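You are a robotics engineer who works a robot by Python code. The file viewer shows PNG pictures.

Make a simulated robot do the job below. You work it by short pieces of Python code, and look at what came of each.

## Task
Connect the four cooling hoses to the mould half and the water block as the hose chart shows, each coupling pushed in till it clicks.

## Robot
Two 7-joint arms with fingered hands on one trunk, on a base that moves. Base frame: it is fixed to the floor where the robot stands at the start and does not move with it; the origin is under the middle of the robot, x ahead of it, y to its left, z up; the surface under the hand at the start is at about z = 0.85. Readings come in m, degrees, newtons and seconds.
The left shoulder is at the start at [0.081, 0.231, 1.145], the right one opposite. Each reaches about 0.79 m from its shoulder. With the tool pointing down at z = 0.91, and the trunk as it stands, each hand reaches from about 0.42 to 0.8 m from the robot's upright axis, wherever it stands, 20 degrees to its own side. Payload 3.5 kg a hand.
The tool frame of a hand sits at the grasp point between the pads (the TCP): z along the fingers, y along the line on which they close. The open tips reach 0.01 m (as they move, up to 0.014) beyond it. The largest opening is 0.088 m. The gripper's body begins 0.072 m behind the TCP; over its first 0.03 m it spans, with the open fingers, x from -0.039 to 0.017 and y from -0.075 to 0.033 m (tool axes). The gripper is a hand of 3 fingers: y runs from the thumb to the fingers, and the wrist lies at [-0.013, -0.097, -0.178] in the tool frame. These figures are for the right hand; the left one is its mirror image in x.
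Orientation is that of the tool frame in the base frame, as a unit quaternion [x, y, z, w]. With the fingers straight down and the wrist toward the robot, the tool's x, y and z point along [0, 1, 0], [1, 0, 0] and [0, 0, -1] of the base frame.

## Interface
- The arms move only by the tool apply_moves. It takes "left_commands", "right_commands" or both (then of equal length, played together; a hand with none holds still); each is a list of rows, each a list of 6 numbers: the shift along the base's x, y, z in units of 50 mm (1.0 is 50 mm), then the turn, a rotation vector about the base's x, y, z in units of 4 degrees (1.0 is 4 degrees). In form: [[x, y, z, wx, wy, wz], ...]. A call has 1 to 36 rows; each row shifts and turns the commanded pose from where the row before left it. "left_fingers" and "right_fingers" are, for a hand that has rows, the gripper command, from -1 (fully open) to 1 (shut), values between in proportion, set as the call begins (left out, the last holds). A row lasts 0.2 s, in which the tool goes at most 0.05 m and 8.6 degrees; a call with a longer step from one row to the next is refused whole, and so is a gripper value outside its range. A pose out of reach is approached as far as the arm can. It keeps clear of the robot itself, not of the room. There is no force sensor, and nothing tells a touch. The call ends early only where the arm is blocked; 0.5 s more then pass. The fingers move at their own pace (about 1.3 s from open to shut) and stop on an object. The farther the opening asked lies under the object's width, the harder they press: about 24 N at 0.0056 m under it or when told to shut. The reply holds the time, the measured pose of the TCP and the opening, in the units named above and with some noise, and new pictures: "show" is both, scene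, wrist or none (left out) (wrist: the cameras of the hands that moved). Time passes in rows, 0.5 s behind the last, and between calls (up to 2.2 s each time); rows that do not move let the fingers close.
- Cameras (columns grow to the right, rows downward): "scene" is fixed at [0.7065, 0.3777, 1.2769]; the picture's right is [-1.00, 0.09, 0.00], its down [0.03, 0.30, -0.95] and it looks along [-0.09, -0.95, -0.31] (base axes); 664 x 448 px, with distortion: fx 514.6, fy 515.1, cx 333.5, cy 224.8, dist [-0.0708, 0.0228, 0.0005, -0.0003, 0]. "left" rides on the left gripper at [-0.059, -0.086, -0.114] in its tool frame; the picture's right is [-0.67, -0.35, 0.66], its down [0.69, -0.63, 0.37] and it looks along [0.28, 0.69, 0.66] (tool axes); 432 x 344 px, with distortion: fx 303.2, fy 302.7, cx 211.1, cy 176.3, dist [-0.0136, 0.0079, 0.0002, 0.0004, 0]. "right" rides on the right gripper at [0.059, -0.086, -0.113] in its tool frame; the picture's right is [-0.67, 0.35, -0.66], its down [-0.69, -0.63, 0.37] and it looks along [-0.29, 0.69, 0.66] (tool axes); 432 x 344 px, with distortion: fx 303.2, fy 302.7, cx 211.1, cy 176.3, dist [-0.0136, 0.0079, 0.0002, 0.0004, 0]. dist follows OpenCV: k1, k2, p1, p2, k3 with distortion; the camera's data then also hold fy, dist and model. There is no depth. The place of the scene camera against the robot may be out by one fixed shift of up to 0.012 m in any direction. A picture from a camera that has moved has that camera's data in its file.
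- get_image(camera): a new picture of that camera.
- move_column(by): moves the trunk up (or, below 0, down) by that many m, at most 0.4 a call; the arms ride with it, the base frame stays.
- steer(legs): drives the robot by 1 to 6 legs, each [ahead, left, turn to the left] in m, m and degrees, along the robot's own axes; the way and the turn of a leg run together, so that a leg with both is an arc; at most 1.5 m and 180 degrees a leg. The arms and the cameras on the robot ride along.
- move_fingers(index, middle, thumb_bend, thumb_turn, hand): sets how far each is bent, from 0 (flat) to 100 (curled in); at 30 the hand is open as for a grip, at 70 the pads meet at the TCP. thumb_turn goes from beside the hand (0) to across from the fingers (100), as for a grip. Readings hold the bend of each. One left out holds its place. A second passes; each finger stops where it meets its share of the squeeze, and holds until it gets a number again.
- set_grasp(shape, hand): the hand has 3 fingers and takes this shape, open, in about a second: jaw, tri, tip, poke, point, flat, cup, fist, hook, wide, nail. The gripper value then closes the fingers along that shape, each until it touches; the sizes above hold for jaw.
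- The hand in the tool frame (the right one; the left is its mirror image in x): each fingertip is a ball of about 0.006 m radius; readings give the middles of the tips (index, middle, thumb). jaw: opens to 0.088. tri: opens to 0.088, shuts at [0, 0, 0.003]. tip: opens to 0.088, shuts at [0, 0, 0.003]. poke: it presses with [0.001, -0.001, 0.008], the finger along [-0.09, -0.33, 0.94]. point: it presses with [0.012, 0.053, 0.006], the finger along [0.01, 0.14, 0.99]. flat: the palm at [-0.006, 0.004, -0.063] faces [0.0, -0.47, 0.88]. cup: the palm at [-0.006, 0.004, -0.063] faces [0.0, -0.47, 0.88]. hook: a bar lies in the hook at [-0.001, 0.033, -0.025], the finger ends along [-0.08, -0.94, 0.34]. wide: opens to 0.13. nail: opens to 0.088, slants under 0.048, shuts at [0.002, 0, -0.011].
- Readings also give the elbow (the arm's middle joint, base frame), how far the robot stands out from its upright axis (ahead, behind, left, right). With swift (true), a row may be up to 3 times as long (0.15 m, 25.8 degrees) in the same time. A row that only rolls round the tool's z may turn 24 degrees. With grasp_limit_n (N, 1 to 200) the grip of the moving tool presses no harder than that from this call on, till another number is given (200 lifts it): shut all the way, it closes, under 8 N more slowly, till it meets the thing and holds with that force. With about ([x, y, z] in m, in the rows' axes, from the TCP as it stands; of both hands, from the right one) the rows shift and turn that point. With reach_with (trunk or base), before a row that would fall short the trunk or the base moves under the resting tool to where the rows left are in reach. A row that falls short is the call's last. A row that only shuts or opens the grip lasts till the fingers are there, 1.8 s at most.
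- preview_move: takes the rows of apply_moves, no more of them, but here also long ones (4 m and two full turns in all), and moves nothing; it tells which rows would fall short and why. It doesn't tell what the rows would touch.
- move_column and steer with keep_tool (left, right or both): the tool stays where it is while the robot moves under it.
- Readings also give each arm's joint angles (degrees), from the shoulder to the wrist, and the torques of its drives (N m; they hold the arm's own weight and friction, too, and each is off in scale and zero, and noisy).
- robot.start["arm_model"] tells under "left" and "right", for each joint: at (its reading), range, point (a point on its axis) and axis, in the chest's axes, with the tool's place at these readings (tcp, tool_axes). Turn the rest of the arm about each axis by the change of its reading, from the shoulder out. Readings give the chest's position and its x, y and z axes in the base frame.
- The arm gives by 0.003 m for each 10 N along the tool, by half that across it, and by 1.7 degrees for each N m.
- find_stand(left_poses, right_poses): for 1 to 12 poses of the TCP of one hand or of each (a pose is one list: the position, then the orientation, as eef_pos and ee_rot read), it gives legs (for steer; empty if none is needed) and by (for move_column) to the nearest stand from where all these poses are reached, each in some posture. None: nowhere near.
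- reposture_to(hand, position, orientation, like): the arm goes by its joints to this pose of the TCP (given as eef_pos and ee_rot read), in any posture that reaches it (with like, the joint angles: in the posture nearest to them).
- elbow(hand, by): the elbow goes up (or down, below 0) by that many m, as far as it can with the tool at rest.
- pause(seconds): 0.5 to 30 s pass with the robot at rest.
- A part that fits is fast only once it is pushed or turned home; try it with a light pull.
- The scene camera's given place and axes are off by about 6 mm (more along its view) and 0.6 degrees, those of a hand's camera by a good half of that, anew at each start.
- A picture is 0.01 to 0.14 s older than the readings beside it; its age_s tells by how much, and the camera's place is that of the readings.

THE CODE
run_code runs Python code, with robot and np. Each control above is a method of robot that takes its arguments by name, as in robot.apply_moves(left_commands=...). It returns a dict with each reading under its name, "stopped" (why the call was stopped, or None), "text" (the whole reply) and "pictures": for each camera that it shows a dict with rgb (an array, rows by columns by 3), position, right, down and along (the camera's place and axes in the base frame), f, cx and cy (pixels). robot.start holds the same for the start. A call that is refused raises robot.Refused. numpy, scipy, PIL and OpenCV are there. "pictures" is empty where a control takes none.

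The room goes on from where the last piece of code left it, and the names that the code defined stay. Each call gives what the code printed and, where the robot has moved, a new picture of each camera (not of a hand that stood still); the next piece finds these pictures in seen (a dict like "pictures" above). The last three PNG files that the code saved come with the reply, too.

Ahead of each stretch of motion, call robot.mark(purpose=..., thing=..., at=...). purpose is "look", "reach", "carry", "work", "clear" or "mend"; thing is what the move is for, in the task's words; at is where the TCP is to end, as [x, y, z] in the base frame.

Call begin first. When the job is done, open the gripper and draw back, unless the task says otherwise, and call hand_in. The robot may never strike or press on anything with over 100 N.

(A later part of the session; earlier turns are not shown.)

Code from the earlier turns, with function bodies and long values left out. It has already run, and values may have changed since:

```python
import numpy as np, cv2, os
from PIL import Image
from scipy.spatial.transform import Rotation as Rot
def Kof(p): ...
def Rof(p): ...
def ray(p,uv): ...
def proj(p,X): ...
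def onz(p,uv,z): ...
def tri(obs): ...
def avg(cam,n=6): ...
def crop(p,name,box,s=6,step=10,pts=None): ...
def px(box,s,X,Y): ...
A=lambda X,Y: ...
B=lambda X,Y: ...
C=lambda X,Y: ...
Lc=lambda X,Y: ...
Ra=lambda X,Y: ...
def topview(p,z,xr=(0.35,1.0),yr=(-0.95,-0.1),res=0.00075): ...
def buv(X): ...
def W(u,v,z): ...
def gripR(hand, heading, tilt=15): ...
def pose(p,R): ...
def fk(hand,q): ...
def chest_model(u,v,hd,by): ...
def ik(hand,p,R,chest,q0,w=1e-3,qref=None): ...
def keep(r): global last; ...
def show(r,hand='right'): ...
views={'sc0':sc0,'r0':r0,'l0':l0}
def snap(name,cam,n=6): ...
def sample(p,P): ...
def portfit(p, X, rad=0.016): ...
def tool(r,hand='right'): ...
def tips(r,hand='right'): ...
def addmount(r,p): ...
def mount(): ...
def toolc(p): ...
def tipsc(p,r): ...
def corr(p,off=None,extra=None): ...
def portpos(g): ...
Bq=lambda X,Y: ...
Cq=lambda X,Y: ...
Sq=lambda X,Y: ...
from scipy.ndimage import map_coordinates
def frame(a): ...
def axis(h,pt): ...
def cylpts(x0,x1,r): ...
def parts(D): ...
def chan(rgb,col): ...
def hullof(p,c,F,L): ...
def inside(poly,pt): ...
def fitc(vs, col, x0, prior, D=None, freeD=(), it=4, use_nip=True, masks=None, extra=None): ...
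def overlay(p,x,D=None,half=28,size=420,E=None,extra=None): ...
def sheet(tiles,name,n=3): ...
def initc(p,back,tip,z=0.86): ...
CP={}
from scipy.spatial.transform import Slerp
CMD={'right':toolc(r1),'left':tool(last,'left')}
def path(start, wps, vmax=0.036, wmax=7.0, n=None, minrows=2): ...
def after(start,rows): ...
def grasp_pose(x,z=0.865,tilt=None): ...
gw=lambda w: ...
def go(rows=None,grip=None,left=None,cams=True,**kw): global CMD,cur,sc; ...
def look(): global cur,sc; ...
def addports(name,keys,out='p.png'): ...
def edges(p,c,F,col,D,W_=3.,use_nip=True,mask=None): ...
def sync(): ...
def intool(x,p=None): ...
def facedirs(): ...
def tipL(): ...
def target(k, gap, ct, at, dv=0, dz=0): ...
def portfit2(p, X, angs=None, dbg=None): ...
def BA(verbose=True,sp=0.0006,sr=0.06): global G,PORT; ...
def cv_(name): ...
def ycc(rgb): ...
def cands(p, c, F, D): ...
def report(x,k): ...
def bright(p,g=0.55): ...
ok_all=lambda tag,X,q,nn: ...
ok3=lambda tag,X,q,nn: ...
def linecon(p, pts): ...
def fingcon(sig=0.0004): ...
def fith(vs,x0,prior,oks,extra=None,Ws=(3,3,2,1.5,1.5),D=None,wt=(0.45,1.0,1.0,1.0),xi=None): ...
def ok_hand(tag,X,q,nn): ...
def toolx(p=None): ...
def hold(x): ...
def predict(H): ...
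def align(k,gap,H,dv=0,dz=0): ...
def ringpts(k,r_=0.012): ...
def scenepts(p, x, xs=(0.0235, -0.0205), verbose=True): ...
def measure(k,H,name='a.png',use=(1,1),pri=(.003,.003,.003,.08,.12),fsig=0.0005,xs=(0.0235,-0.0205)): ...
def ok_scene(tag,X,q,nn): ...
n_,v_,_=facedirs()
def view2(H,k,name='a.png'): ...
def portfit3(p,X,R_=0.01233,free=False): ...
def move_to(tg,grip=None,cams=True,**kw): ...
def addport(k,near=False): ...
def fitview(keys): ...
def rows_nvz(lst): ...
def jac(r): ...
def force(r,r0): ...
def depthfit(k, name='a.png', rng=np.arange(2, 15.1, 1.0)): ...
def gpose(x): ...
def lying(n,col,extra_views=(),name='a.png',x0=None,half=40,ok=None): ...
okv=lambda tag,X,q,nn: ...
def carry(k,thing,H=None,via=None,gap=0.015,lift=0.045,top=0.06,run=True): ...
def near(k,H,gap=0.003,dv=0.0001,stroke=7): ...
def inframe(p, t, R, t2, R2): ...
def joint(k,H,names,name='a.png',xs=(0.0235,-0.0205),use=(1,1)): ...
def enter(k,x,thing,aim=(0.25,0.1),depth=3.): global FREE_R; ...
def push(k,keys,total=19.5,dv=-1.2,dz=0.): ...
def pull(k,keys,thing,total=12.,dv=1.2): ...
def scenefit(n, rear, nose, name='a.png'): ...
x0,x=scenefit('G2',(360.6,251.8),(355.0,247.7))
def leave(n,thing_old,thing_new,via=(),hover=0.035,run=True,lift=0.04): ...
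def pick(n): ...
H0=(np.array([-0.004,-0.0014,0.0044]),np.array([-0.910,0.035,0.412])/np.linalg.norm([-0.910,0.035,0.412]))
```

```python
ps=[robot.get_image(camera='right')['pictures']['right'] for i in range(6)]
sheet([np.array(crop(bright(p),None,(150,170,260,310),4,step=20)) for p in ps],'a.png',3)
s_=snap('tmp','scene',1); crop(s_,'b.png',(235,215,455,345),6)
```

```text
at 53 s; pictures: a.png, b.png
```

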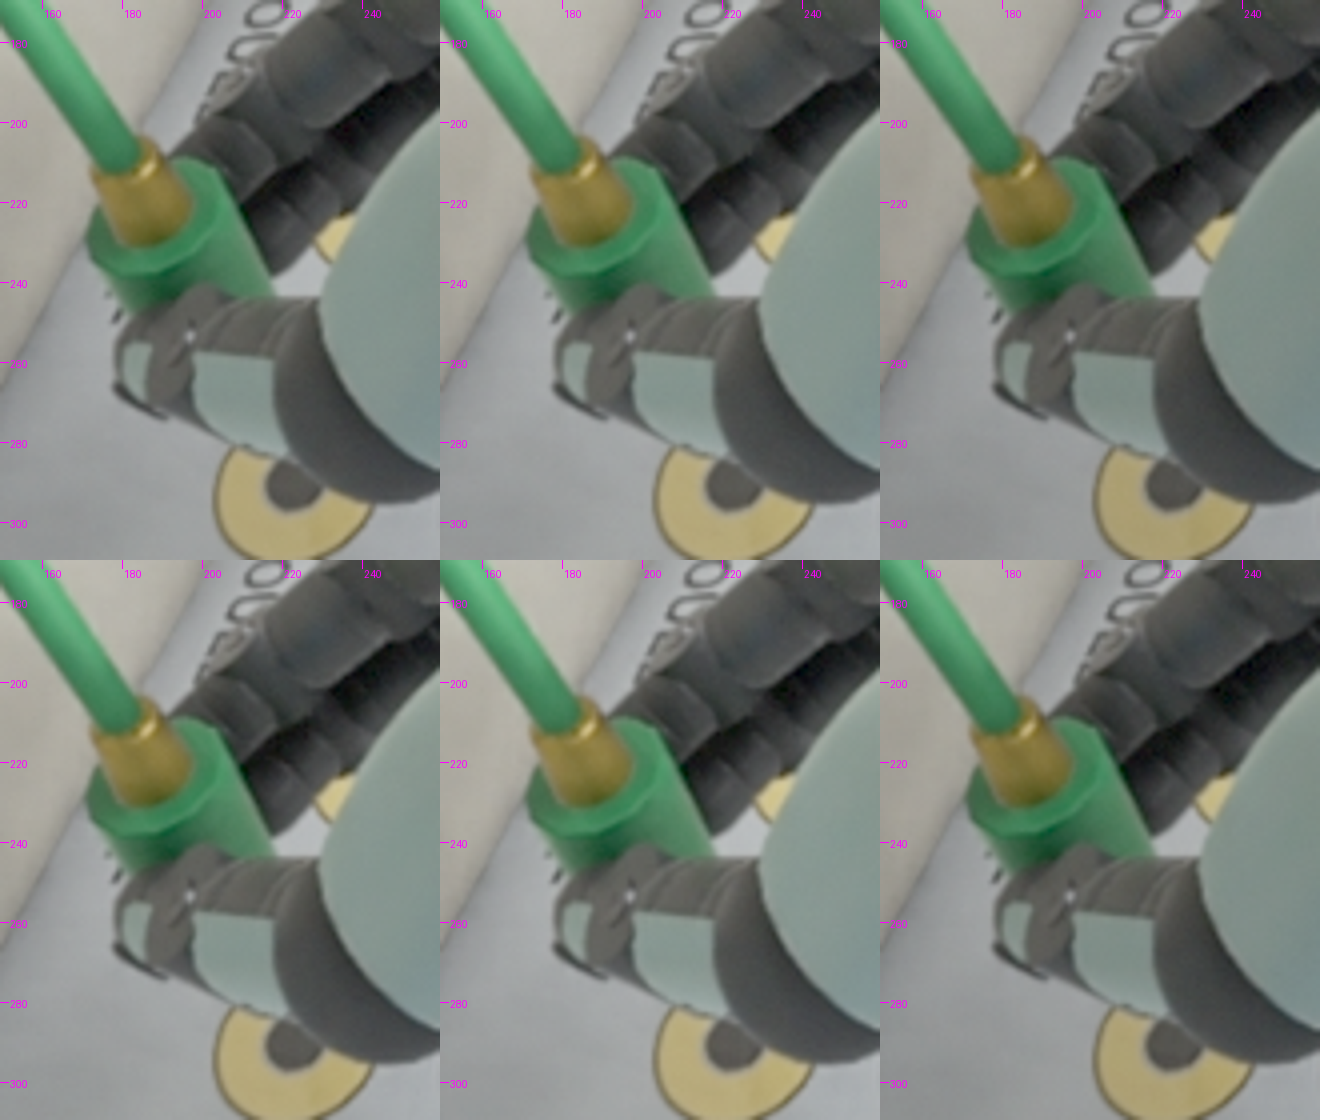

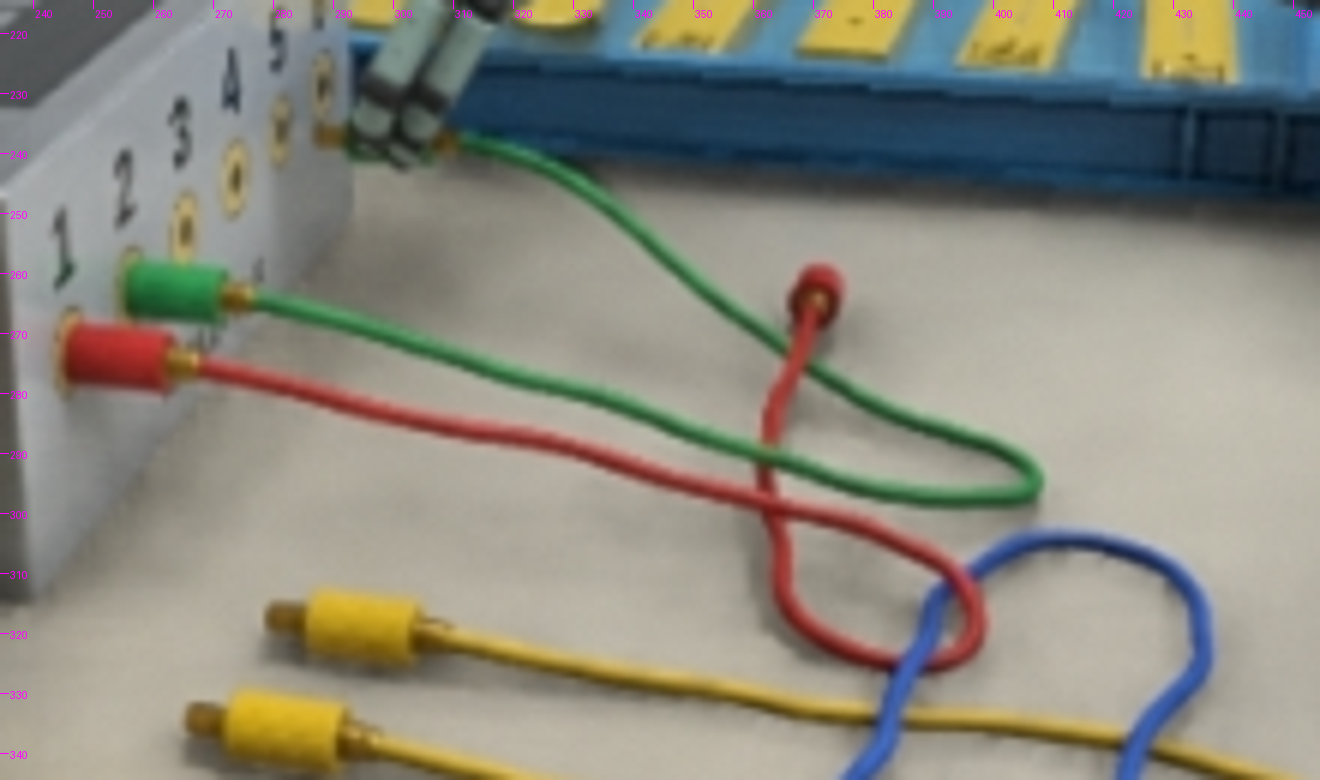

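```python
def snap(name,cam,n=6):
    for tr in range(4):
        ps=[robot.get_image(camera=cam)['pictures'][cam] for i in range(n)]
        ims=[cv2.GaussianBlur(q['rgb'].astype(np.float32),(0,0),2) for q in ps]; dm=max(abs(im-ims[-1]*im.mean()/ims[-1].mean()).max() for im in ims)
        if dm<14: break
        print('  moving',cam,round(float(dm)))
    p=dict(ps[-1]); p['rgb']=np.clip(np.mean([q['rgb'].astype(float) for q in ps],0)+.5,0,255).astype(np.uint8)
    for k in ['position','right','down','along']: p[k]=np.mean([q[k] for q in ps],0)
    p['cam']=cam; views[name]=p; return p
look()
addport(5,True); fitview([5])
x=joint(5,H0,[cur['name']],use=(1,0))
```

```text
r27 t 51.6 stopped None uvz [ 0.8398 -0.4406  0.9185] err mm [-0.   1.4 -0.5] deg [0.35 0.19 0.06] w 0.0106
  tips [[0.0011, 0.0128, 0.0032], [-0.0097, 0.0079, 0.0024], [0.0056, -0.0125, 0.0017]] q [75.7, 69.0, -28.0, 77.2, 132.3, -93.4, -45.9] tau [12.05, 8.22, 5.98, 1.16, 0.19, 0.39, 0.07]
port 5 [223.797  289.8196] [-0.94 -0.07] 58 0.024
view fix mm [ 0.39 -0.47  0.68] cost 0.7
[118, 18] [0.23, 0.09] [-0.]
tip rel port: gap 14.4 left 3.15 up -0.49 mm; yaw 2.2 pitch -2.8
  fingers (along,left,up) mm [[-4.7, 13.9, -2.5], [4.1, 8.3, 3.0], [-11.2, -11.0, -3.5]] radial [14.1  8.8 11.6]
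  hold (array([-0.0051, -0.0016,  0.0034]), array([-0.8891,  0.0713,  0.4521]))
at 53 s; pictures: a.png
```

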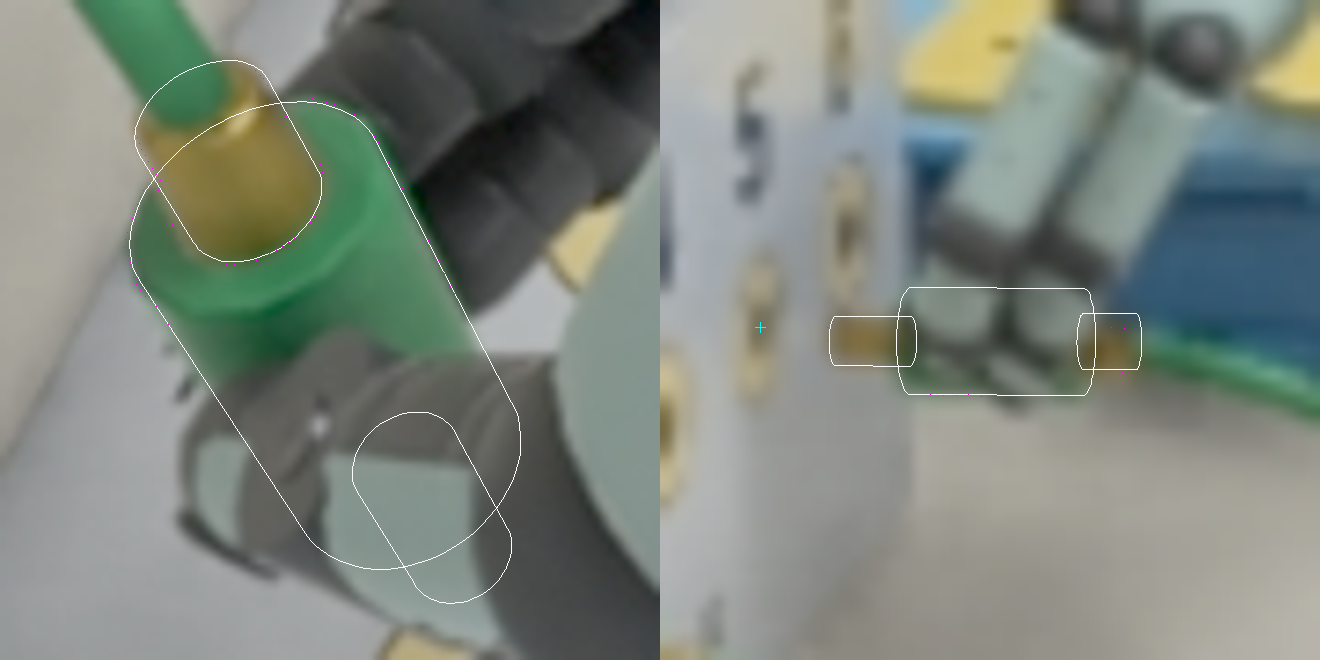

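```python
def scenepts(p,x,xs=(0.0235,-0.0205),verbose=True):
    a=axis(x[3],x[4]); out=[]; e=proj(p,[x[:3]+0.02*a,x[:3]-0.02*a]); d=(e[0]-e[1]); d/=np.linalg.norm(d); nn=np.array([d[1],-d[0]]); s=np.arange(-8,8.01,0.25); rgb=p['rgb'].astype(float)
    for xx,md in zip(xs,SM):
        im={'b':rgb[...,2],'br':rgb[...,2]-rgb[...,0],'g':rgb[...,1]}[md]; q=proj(p,x[:3]+xx*a)[0]; pr=0
        for o in (-.7,0,.7):
            xy=q[None]+s[:,None]*nn+o*d; pr=pr+map_coordinates(im,[xy[:,1],xy[:,0]],order=3)/3
        j=np.argmin(pr+1e3*(abs(s)>2.5)); lo=pr[j]; ed=[]
        for sg in (-1,1):
            seg=pr[j::sg][:19]; hi=seg[13:].mean(); m=(lo+hi)/2; k=np.argmax(seg>m); ed.append(s[j]+sg*0.25*(k-1+(m-seg[k-1])/(seg[k]-seg[k-1])))
        out.append(q+nn*np.mean(ed))
        if verbose: print('   scene pt',md,xx,np.round(out[-1],2),'off',round(np.mean(ed),2),'width px',round(ed[1]-ed[0],2))
    return out
for SM in (('b','b'),('br','br')): scenepts(corr(sc),x)
SM=('b','br')
ok_scene0=ok_scene
def ok_scene(tag,X,q,nn): return (tag!='fer' or SM[1]=='b') and ok_scene0(tag,X,q,nn)
x=joint(5,H0,[cur['name']])
crop(sc,'b.png',(275,224,320,250),28,step=5,pts=proj(corr(sc),[x[:3]+axis(x[3],x[4])*a for a in (0.028,0.0235,-0.0205,-0.03)]))
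```

```text
scene pt b 0.0235 [289.39 237.35] off -0.02 width px 3.61
   scene pt b -0.0205 [309.38 237.91] off 0.48 width px 4.06
   scene pt br 0.0235 [289.39 237.4 ] off 0.03 width px 3.54
   scene pt br -0.0205 [309.38 238.39] off 0.97 width px 4.0
[113, 14] [0.32, 0.26] [0.1 0.9]
tip rel port: gap 12.7 left 2.91 up -0.33 mm; yaw 0.2 pitch -0.9
  fingers (along,left,up) mm [[-6.9, 13.0, -1.7], [2.4, 7.7, 3.6], [-12.5, -12.1, -2.4]] radial [13.1  8.5 12.4]
  hold (array([-0.0062, -0.0008,  0.0047]), array([-0.9052,  0.0369,  0.4235]))
at 53 s; pictures: a.png, b.png
```

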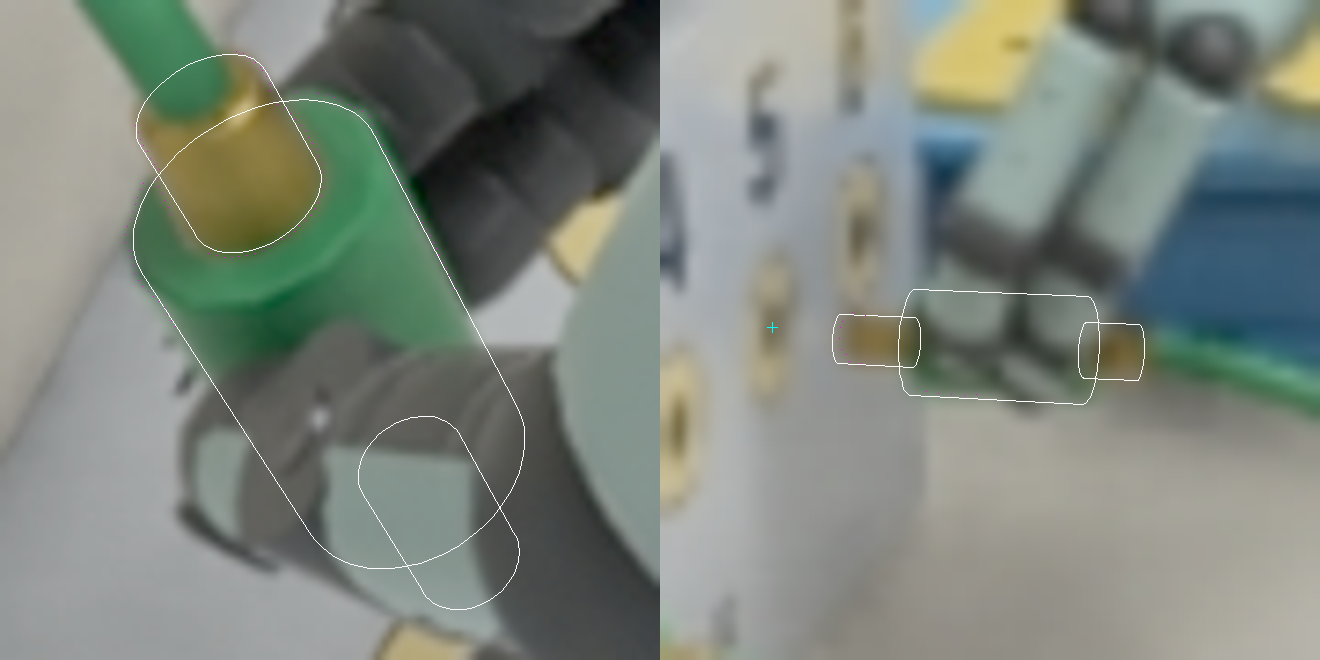

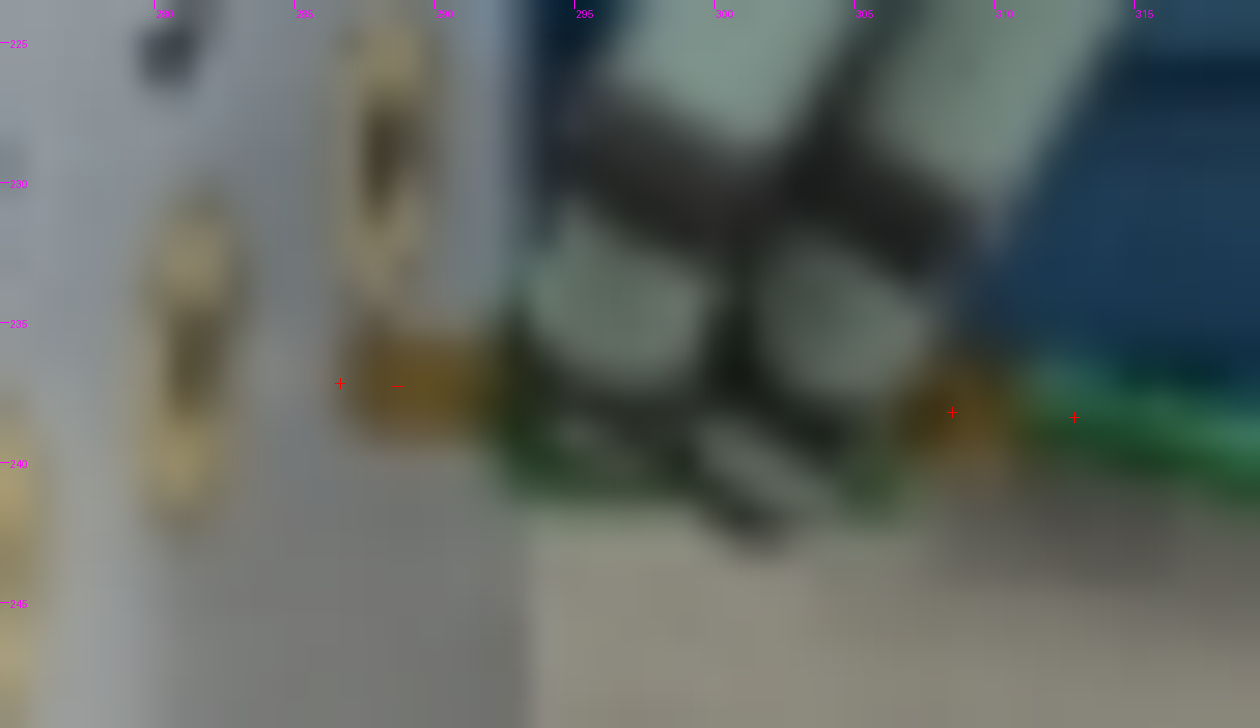

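```python
H=hold(x); prev=cur['name']; r=near(5,H,gap=0.003,stroke=6)
addport(5,True); fitview([5])
x1=joint(5,H,[cur['name']],None); x=joint(5,H,[prev,cur['name']])
a_=crop(bright(views[prev]),None,(155,190,230,255),9,step=5); b_=crop(bright(cur),None,(155,190,230,255),9,step=5)
Image.fromarray(np.hstack([a_,b_])).save('b.png')
```

```text
r28 t 54.1 stopped None uvz [ 0.8499 -0.4436  0.9172] err mm [ 0.2 -1.3 -1.1] deg [-0.34 -0.1   0.16] w 0.0101
  tips [[0.0032, 0.0114, 0.0033], [-0.0093, 0.0109, 0.003], [-0.0022, -0.0142, 0.0028]] q [76.4, 67.9, -27.9, 74.7, 131.2, -93.5, -47.9] tau [13.16, 7.37, 5.52, 1.34, 0.17, 0.41, 0.06]
port 5 [220.5504 273.8834] [ 0.28 -0.49] 27 0.019
view fix mm [ 0.28  0.23 -0.4 ] cost 0.3
[117, 14] [0.27, 0.22] [-0.   0.8]
tip rel port: gap 4.3 left -3.77 up -1.13 mm; yaw -3.6 pitch 0.1
  fingers (along,left,up) mm [[-8.1, 12.9, -2.6], [3.1, 12.7, 2.9], [-2.7, -12.6, 0.1]] radial [13.2 13.  12.6]
  hold (array([-0.0047, -0.0014,  0.0046]), array([-0.9053, -0.0294,  0.4237]))
[84, 14, 118, 14] [0.66, 0.19, 0.34, 0.22] [ 0.4 -0.8 -0.3  1.5]
tip rel port: gap 4.3 left -3.12 up -0.99 mm; yaw -2.6 pitch 0.1
  fingers (along,left,up) mm [[-7.8, 12.9, -2.8], [3.4, 12.5, 2.8], [-2.8, -12.7, -0.1]] radial [13.2 12.8 12.7]
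  hold (array([-0.0047, -0.0013,  0.0044]), array([-0.9055, -0.0114,  0.4243]))
at 54 s; pictures: scene, right, a.png, b.png
```

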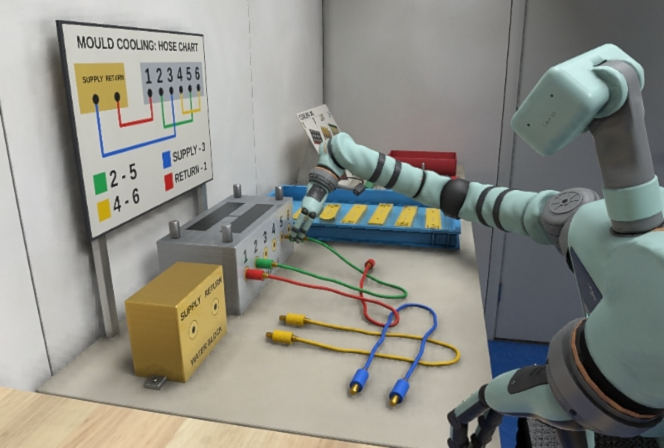

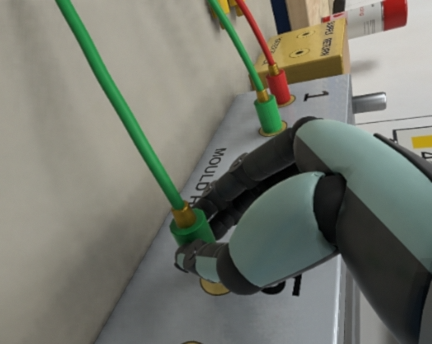

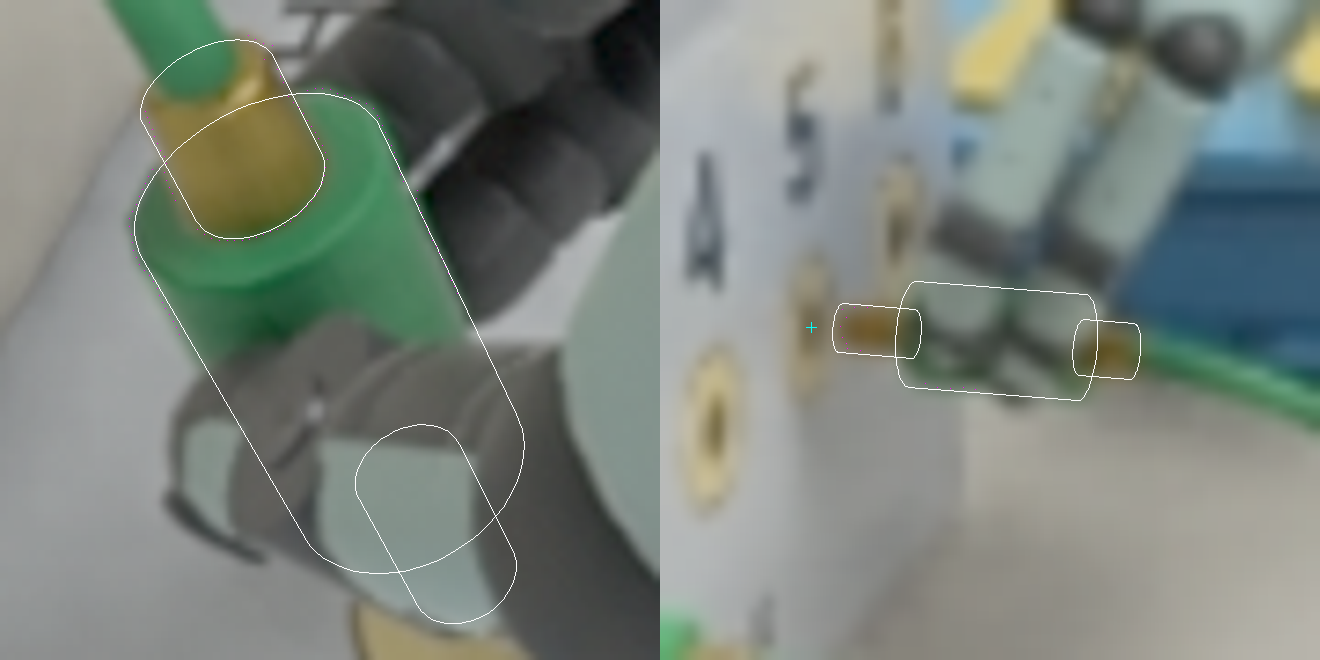

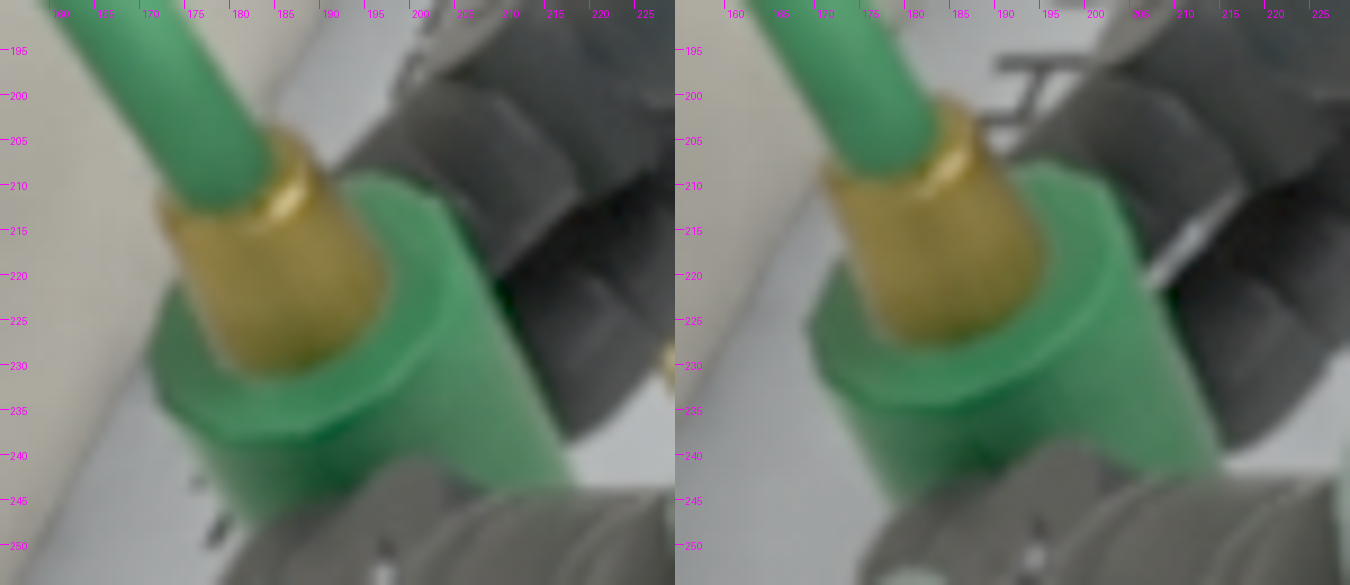

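```python
H=hold(x1); prev=cur['name']; r=near(5,H,gap=0.0025,stroke=3)
addport(5,True); fitview([5])
x1=joint(5,H,[cur['name']],None); x=joint(5,H,[prev,cur['name']])
def cmp(prev):
    a_=crop(bright(views[prev]),None,(155,190,230,255),9,step=5); b_=crop(bright(cur),None,(155,190,230,255),9,step=5)
    Image.fromarray(np.hstack([a_,b_])).save('b.png')
cmp(prev)
```

```text
moving right 117
  moving right 129
  moving right 138
  moving right 136
r29 t 55.2 stopped None uvz [ 0.851  -0.4432  0.9193] err mm [-0.6 -0.9  0.5] deg [-0.04  0.07 -0.1 ] w 0.01
  tips [[0.0013, 0.0112, 0.0022], [-0.0086, 0.009, 0.0028], [0.0011, -0.0139, 0.0014]] q [77.9, 66.6, -28.1, 71.8, 133.9, -97.1, -50.6] tau [13.29, 8.06, 5.43, 1.36, 0.24, 0.33, 0.08]
port 5 [215.3434 278.0749] [-0.66 -0.06] 54 0.026
view fix mm [ 0.23 -0.2   0.88] cost 0.6
[40, 10] [0.46, 0.29] [-0.1  0.3]
tip rel port: gap -2.3 left 3.51 up -7.47 mm; yaw -1.3 pitch -5.7
  fingers (along,left,up) mm [[-12.8, 7.2, 3.5], [-3.9, 5.5, 8.1], [-11.8, -17.9, 4.4]] radial [ 8.   9.7 18.4]
  hold (array([-0.0073,  0.0025,  0.0113]), array([-0.8583, -0.05  ,  0.5107]))
[116, 3, 42, 3] [0.31, 1.52, 0.8, 0.42] [-14.9  -5.5  14.8   6.2]
tip rel port: gap 0.9 left 3.56 up -2.77 mm; yaw 2.1 pitch -1.9
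  fingers (along,left,up) mm [[-8.7, 9.4, 1.7], [0.4, 7.1, 5.6], [-9.1, -15.7, 2.4]] radial [ 9.6  9.1 15.9]
  hold (array([-0.0055,  0.001 ,  0.0073]), array([-0.8917,  0.009 ,  0.4525]))
at 58 s; pictures: scene, right, a.png, b.png
```

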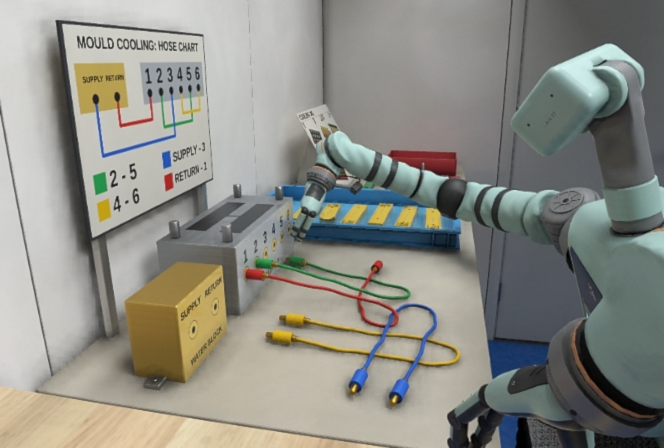

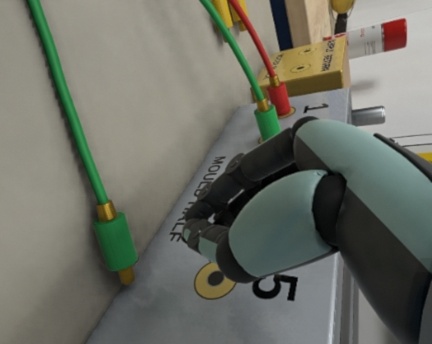

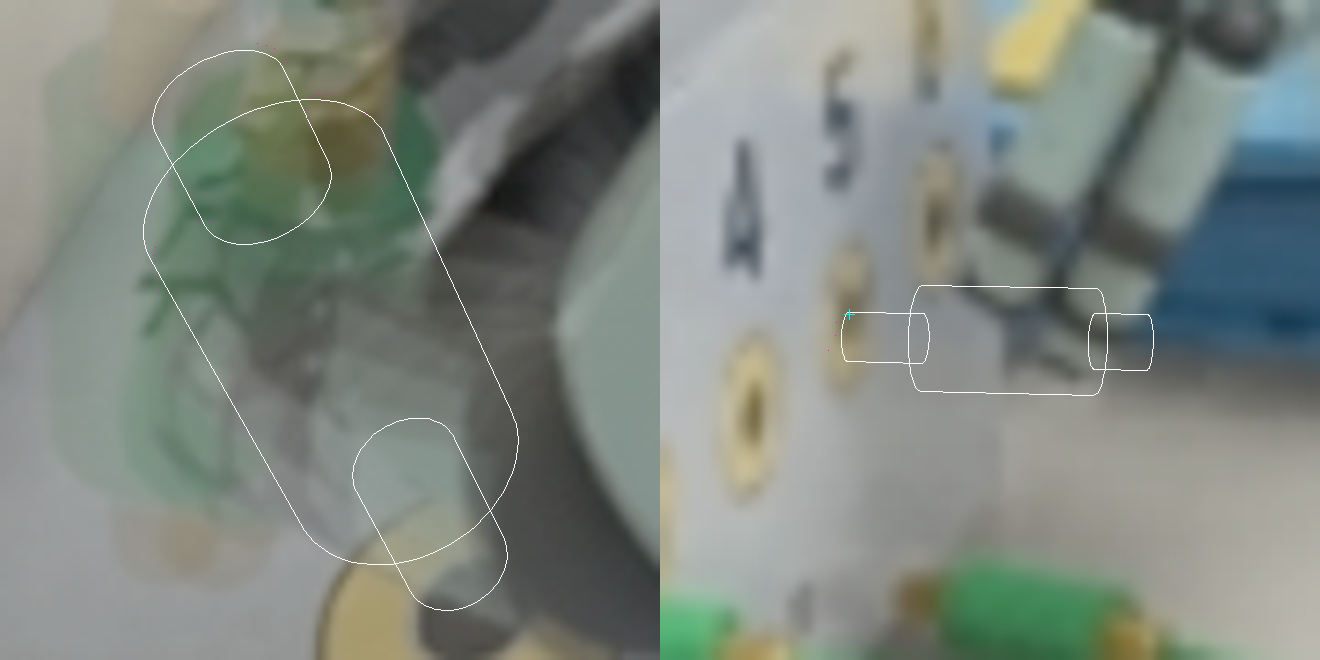

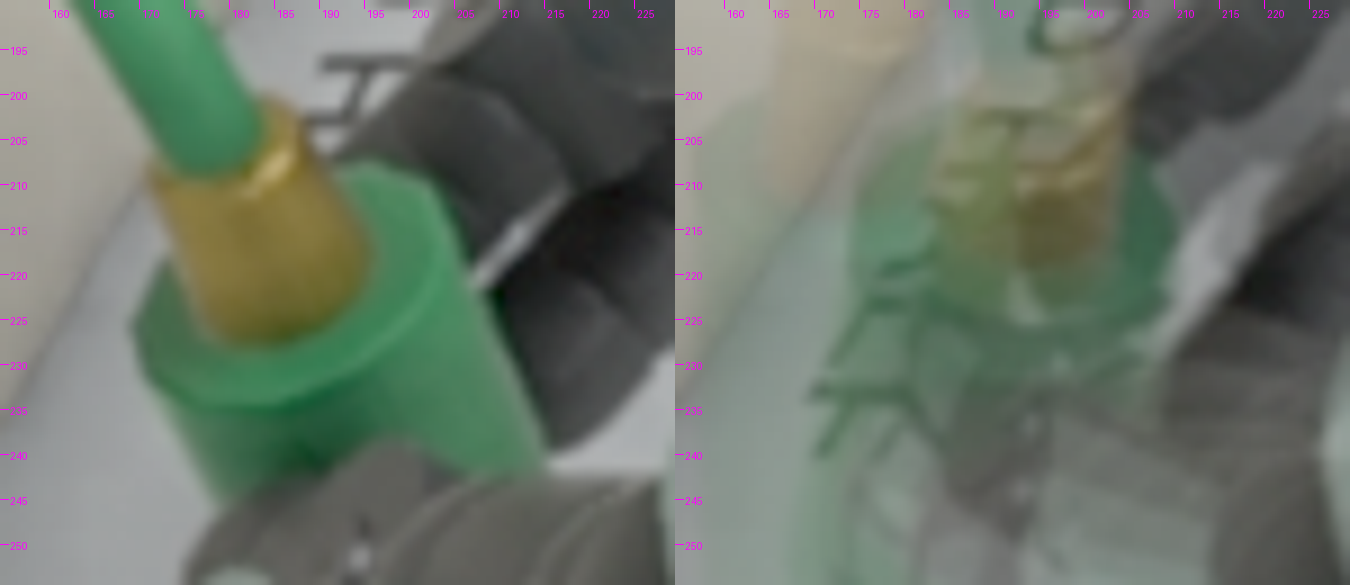

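```python
look(); addport(5); fitview([5])
p=cv_(cur['name']); a=onz(p,(107.5,216),0.8608); b=onz(p,(120,262),0.8608); d=(b-a)/np.linalg.norm(b-a)
x=lying('G2','green',x0=np.r_[a+0.015*d,np.arctan2(d[1],d[0]),0],half=55)
print('tip',buv(x[:3]+0.028*axis(x[3],0)))
crop(sc,'b.png',(235,215,455,345),6)
```

```text
r30 t 55.2 stopped None uvz [ 0.8509 -0.4431  0.9194] err mm [-0.6 -0.8  0.5] deg [-0.03  0.11 -0.09] w 0.01
  tips [[0.0013, 0.0112, 0.0022], [-0.0086, 0.009, 0.0028], [0.0011, -0.0139, 0.0014]] q [77.9, 66.6, -28.1, 71.8, 133.9, -97.1, -50.6] tau [13.29, 8.06, 5.43, 1.36, 0.24, 0.33, 0.08]
port 5 [215.3452 278.0268] [-0.52 -0.07]
view fix mm [ 0.19 -0.1   0.84] cost 0.4
G2 [ 0.858  -0.4463  0.8607] heading -18.5 [218] [0.22] moved mm [121.2  91.5  -0. ]
tip [ 0.8846 -0.4552  0.8607]
at 58 s; pictures: a.png, b.png
```

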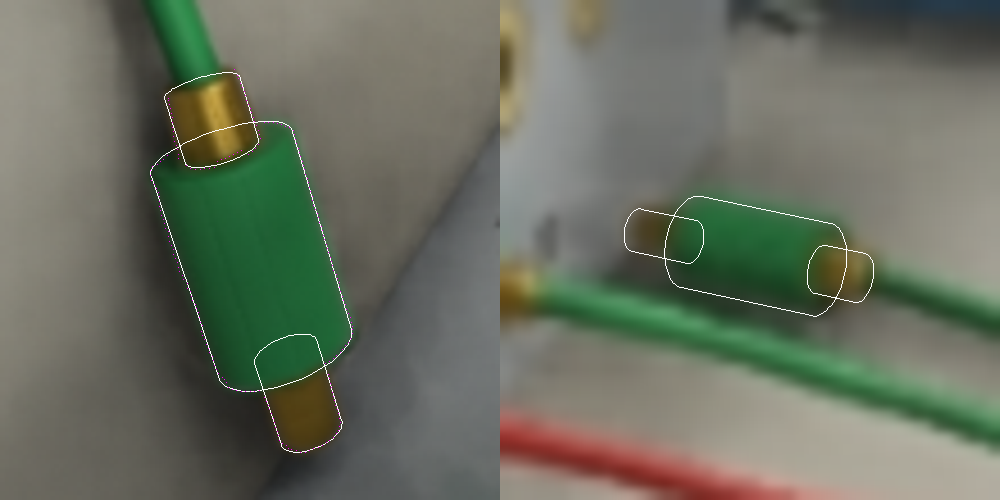

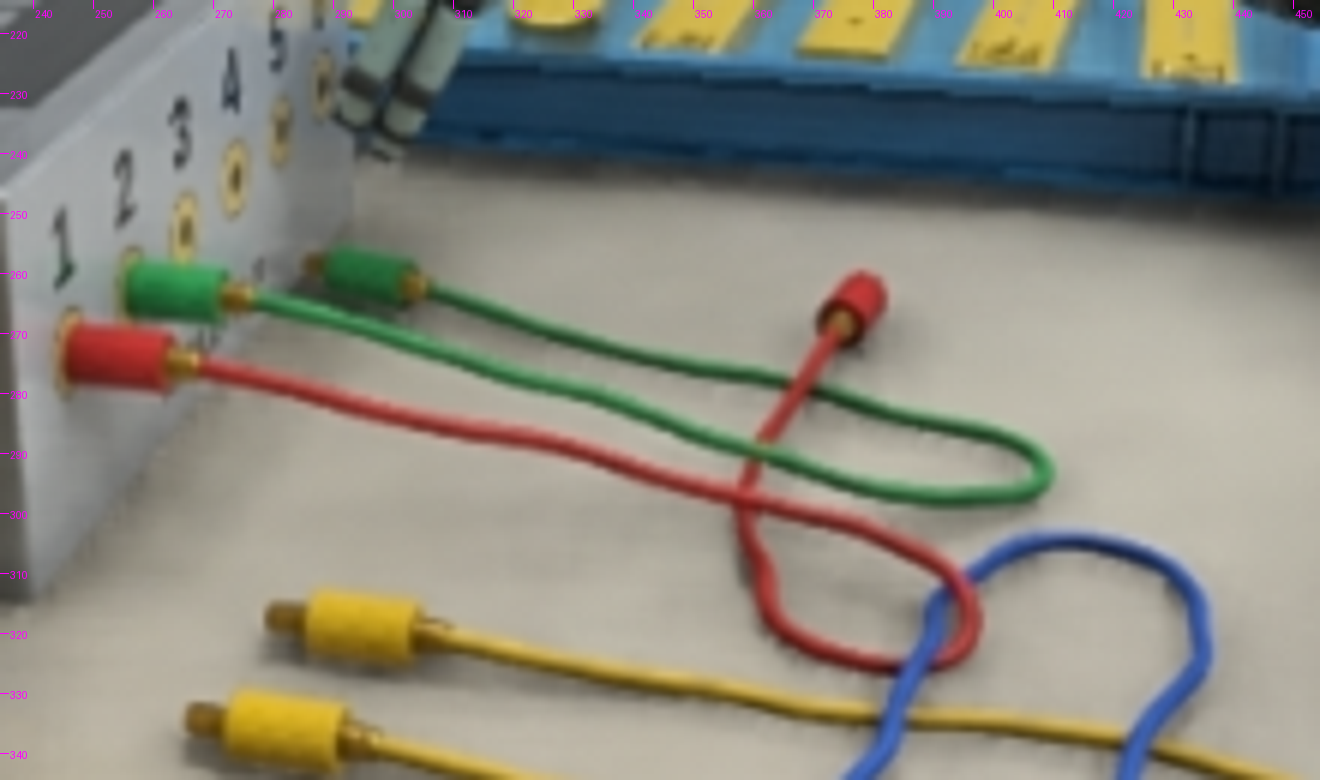

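```python
gp,gR=gpose(CP['G2']); CMD['right']=toolx(); p_,R_=CMD['right']
rows=path(CMD['right'],[(gp+[0,0,0.035]-0.004*n_,gR),(gp+[0,0,0.0003],gR)],vmax=0.014,wmax=6); print(len(rows),robot.preview_move(right_commands=rows)['text'])
robot.mark(purpose='mend',thing='dropped green hose coupling',at=list(map(float,gp)))
r=go(rows,grip=gw(0.036)); fitview([])
t,R=toolx(); print('off mm',np.round(R.T@(t-gp)*1e3,1),t[2])
ok3=lambda tag,X,q,nn: ok_all(tag,X,q,nn) and q[1]<255 and tag!='nip'
x=lying('G2','green',ok=ok3,half=60); print(hold(x))
```

```text
8 every row is in reach
right fingertips at the last pose, as now bent (base frame): [[0.684, -0.67, 0.859], [0.691, -0.681, 0.866], [0.678, -0.681, 0.863]]
r31 t 59.8 stopped None uvz [ 0.8532 -0.4454  0.8632] err mm [-0.1 -0.7 -0.1] deg [ 0.02  0.   -0.31] w 0.0367
  tips [[0.0051, 0.0236, 0.0034], [-0.0092, 0.0245, 0.0034], [0.0003, -0.0248, 0.0016]] q [70.8, 68.3, -31.1, 80.7, 117.6, -80.7, -33.7] tau [11.92, 7.53, 6.01, 1.01, 0.16, 0.33, -0.01]
view fix mm [-0.18 -0.44 -0.55] cost 0.0
off mm [ 0.3 -0.9 -0.5] 0.8633802518995161
G2 [ 0.8575 -0.4475  0.8611] heading -18.5 [164] [0.25] moved mm [-0.5 -1.3  0.3]
(array([-0.0043, -0.0005,  0.004 ]), array([-0.938 ,  0.0053,  0.3467]))
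at 60 s; pictures: scene, right, a.png
```

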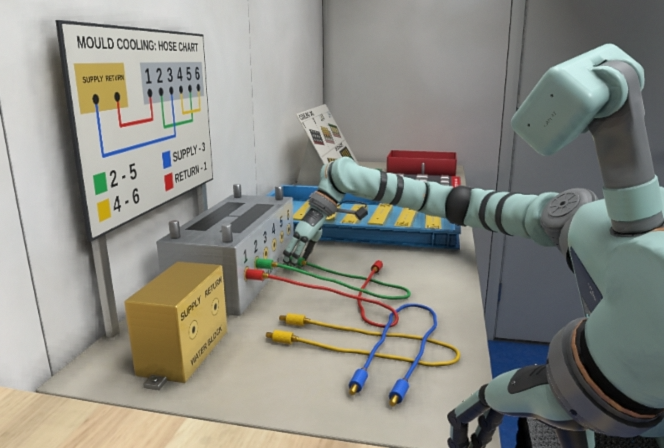

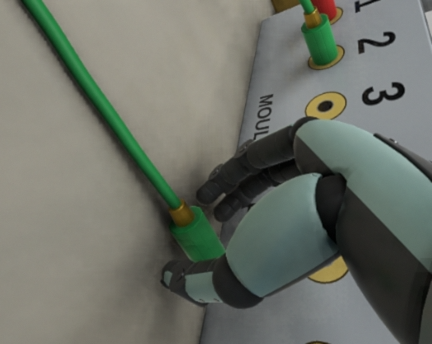

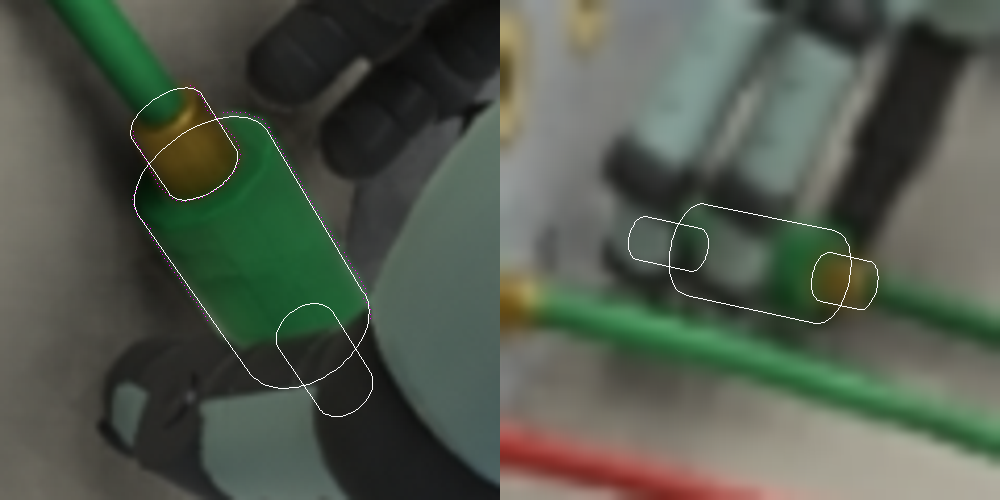

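```python
WG=0.0125
r=go([[0]*6,[0]*6],grip=gw(WG)); print(r['right_bend'])
crop(bright(cur),'a.png',(150,185,250,295),9,step=5)
```

```text
r32 t 61.5 stopped None uvz [ 0.853  -0.4453  0.8633] err mm [-0.2 -0.6  0. ] deg [-0.02 -0.01 -0.28] w 0.0157
  tips [[0.0046, 0.0128, 0.0032], [-0.0091, 0.013, 0.0023], [-0.0009, -0.0117, 0.0018]] q [70.9, 68.3, -31.1, 80.7, 117.6, -80.7, -33.7] tau [11.91, 7.85, 5.72, 0.88, 0.15, 0.25, 0.07]
[64.0, 65.0, 63.0, 100.0]
at 61 s; pictures: scene, right, a.png
```

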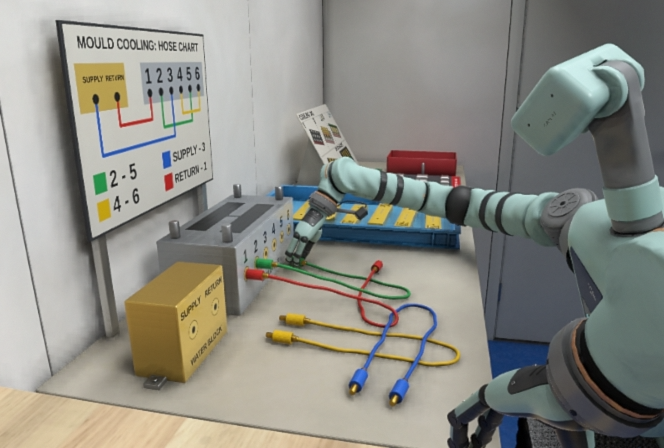

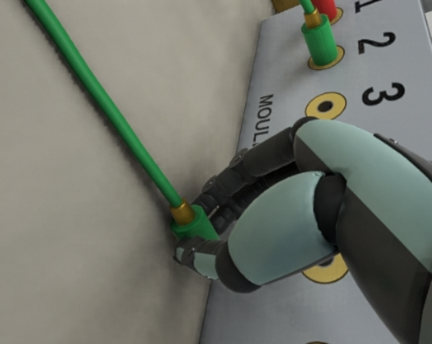

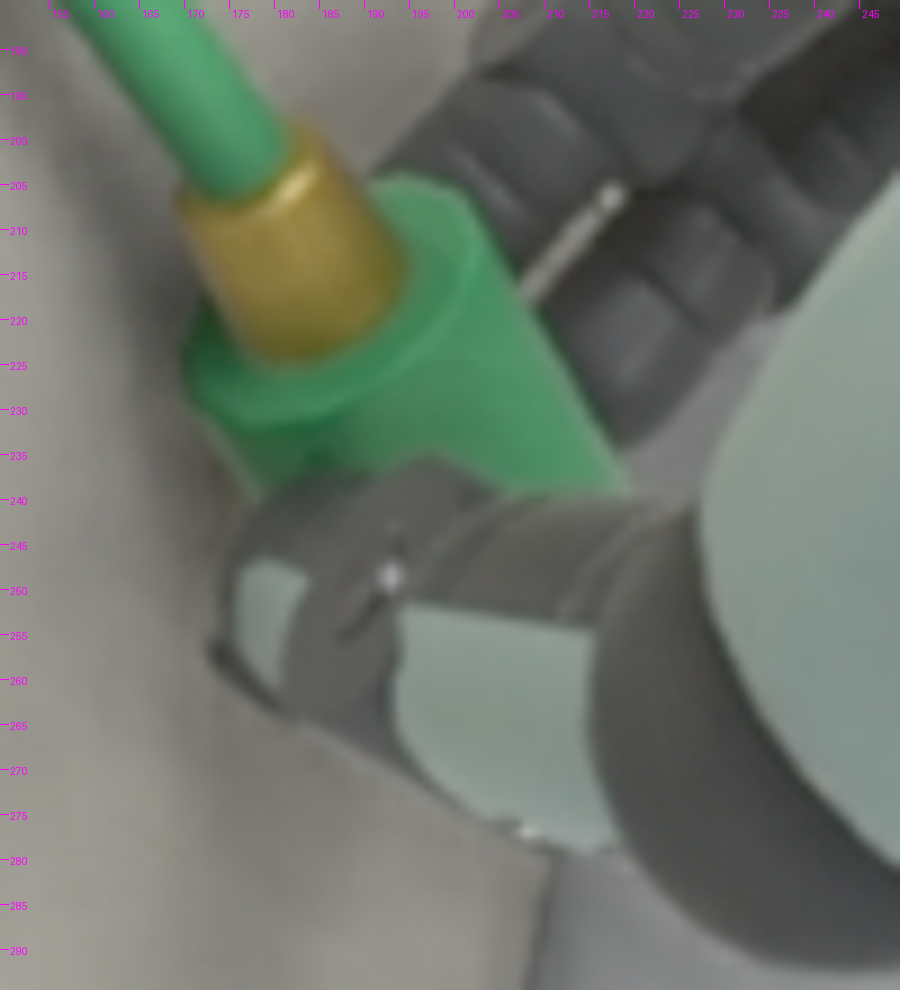

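```python
H1=(np.array([-0.0042,-0.0003,0.004]),np.array([-0.928,0.015,0.372])/np.linalg.norm([-0.928,0.015,0.372]))
fitview([]); CMD['right']=toolx(); p_,R_=CMD['right']; tp,tR=target(5,0.013,*H1)
rows=path(CMD['right'],[(p_+[0,0,0.02]-0.012*n_,R_),(tp-0.014*n_,tR)],vmax=0.018,wmax=6)+rows_nvz([(9,0,0),(5,0,0)])
print(len(rows),robot.preview_move(right_commands=rows)['text'])
robot.mark(purpose='carry',thing='green hose coupling to port 5',at=list(map(float,tp)))
r=go(rows); addport(5,True); fitview([5])
x=joint(5,H1,[cur['name']])
```

```text
view fix mm [-0.11 -0.41 -0.52] cost 0.0
8 every row is in reach
right fingertips at the last pose, as now bent (base frame): [[0.674, -0.66, 0.914], [0.686, -0.664, 0.92], [0.67, -0.685, 0.917]]
r33 t 63.8 stopped None uvz [ 0.8433 -0.4427  0.9192] err mm [1.4 0.5 0.3] deg [ 0.19 -0.02  0.29] w 0.0157
  tips [[0.0054, 0.0133, 0.0034], [-0.0084, 0.0131, 0.0034], [0.0012, -0.0132, 0.0016]] q [78.0, 67.6, -29.1, 73.2, 134.6, -97.8, -45.9] tau [13.1, 7.07, 5.38, 1.23, 0.3, 0.32, 0.07]
port 5 [225.5393 284.9233] [-0.54  0.83] 52 0.031
view fix mm [-0.59 -0.4  -0.01] cost 1.3
[122, 14] [0.26, 0.14] [-0.1  0.8]
tip rel port: gap 11.9 left 0.52 up 1.07 mm; yaw -1.5 pitch 3.3
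  fingers (along,left,up) mm [[-9.2, 12.8, -1.5], [3.9, 12.7, 2.8], [-5.4, -13.7, 1.4]] radial [12.9 13.1 13.8]
  hold (array([-0.0044,  0.0003,  0.0045]), array([-0.9482, -0.0162,  0.3173]))
at 64 s; pictures: scene, right, a.png
```

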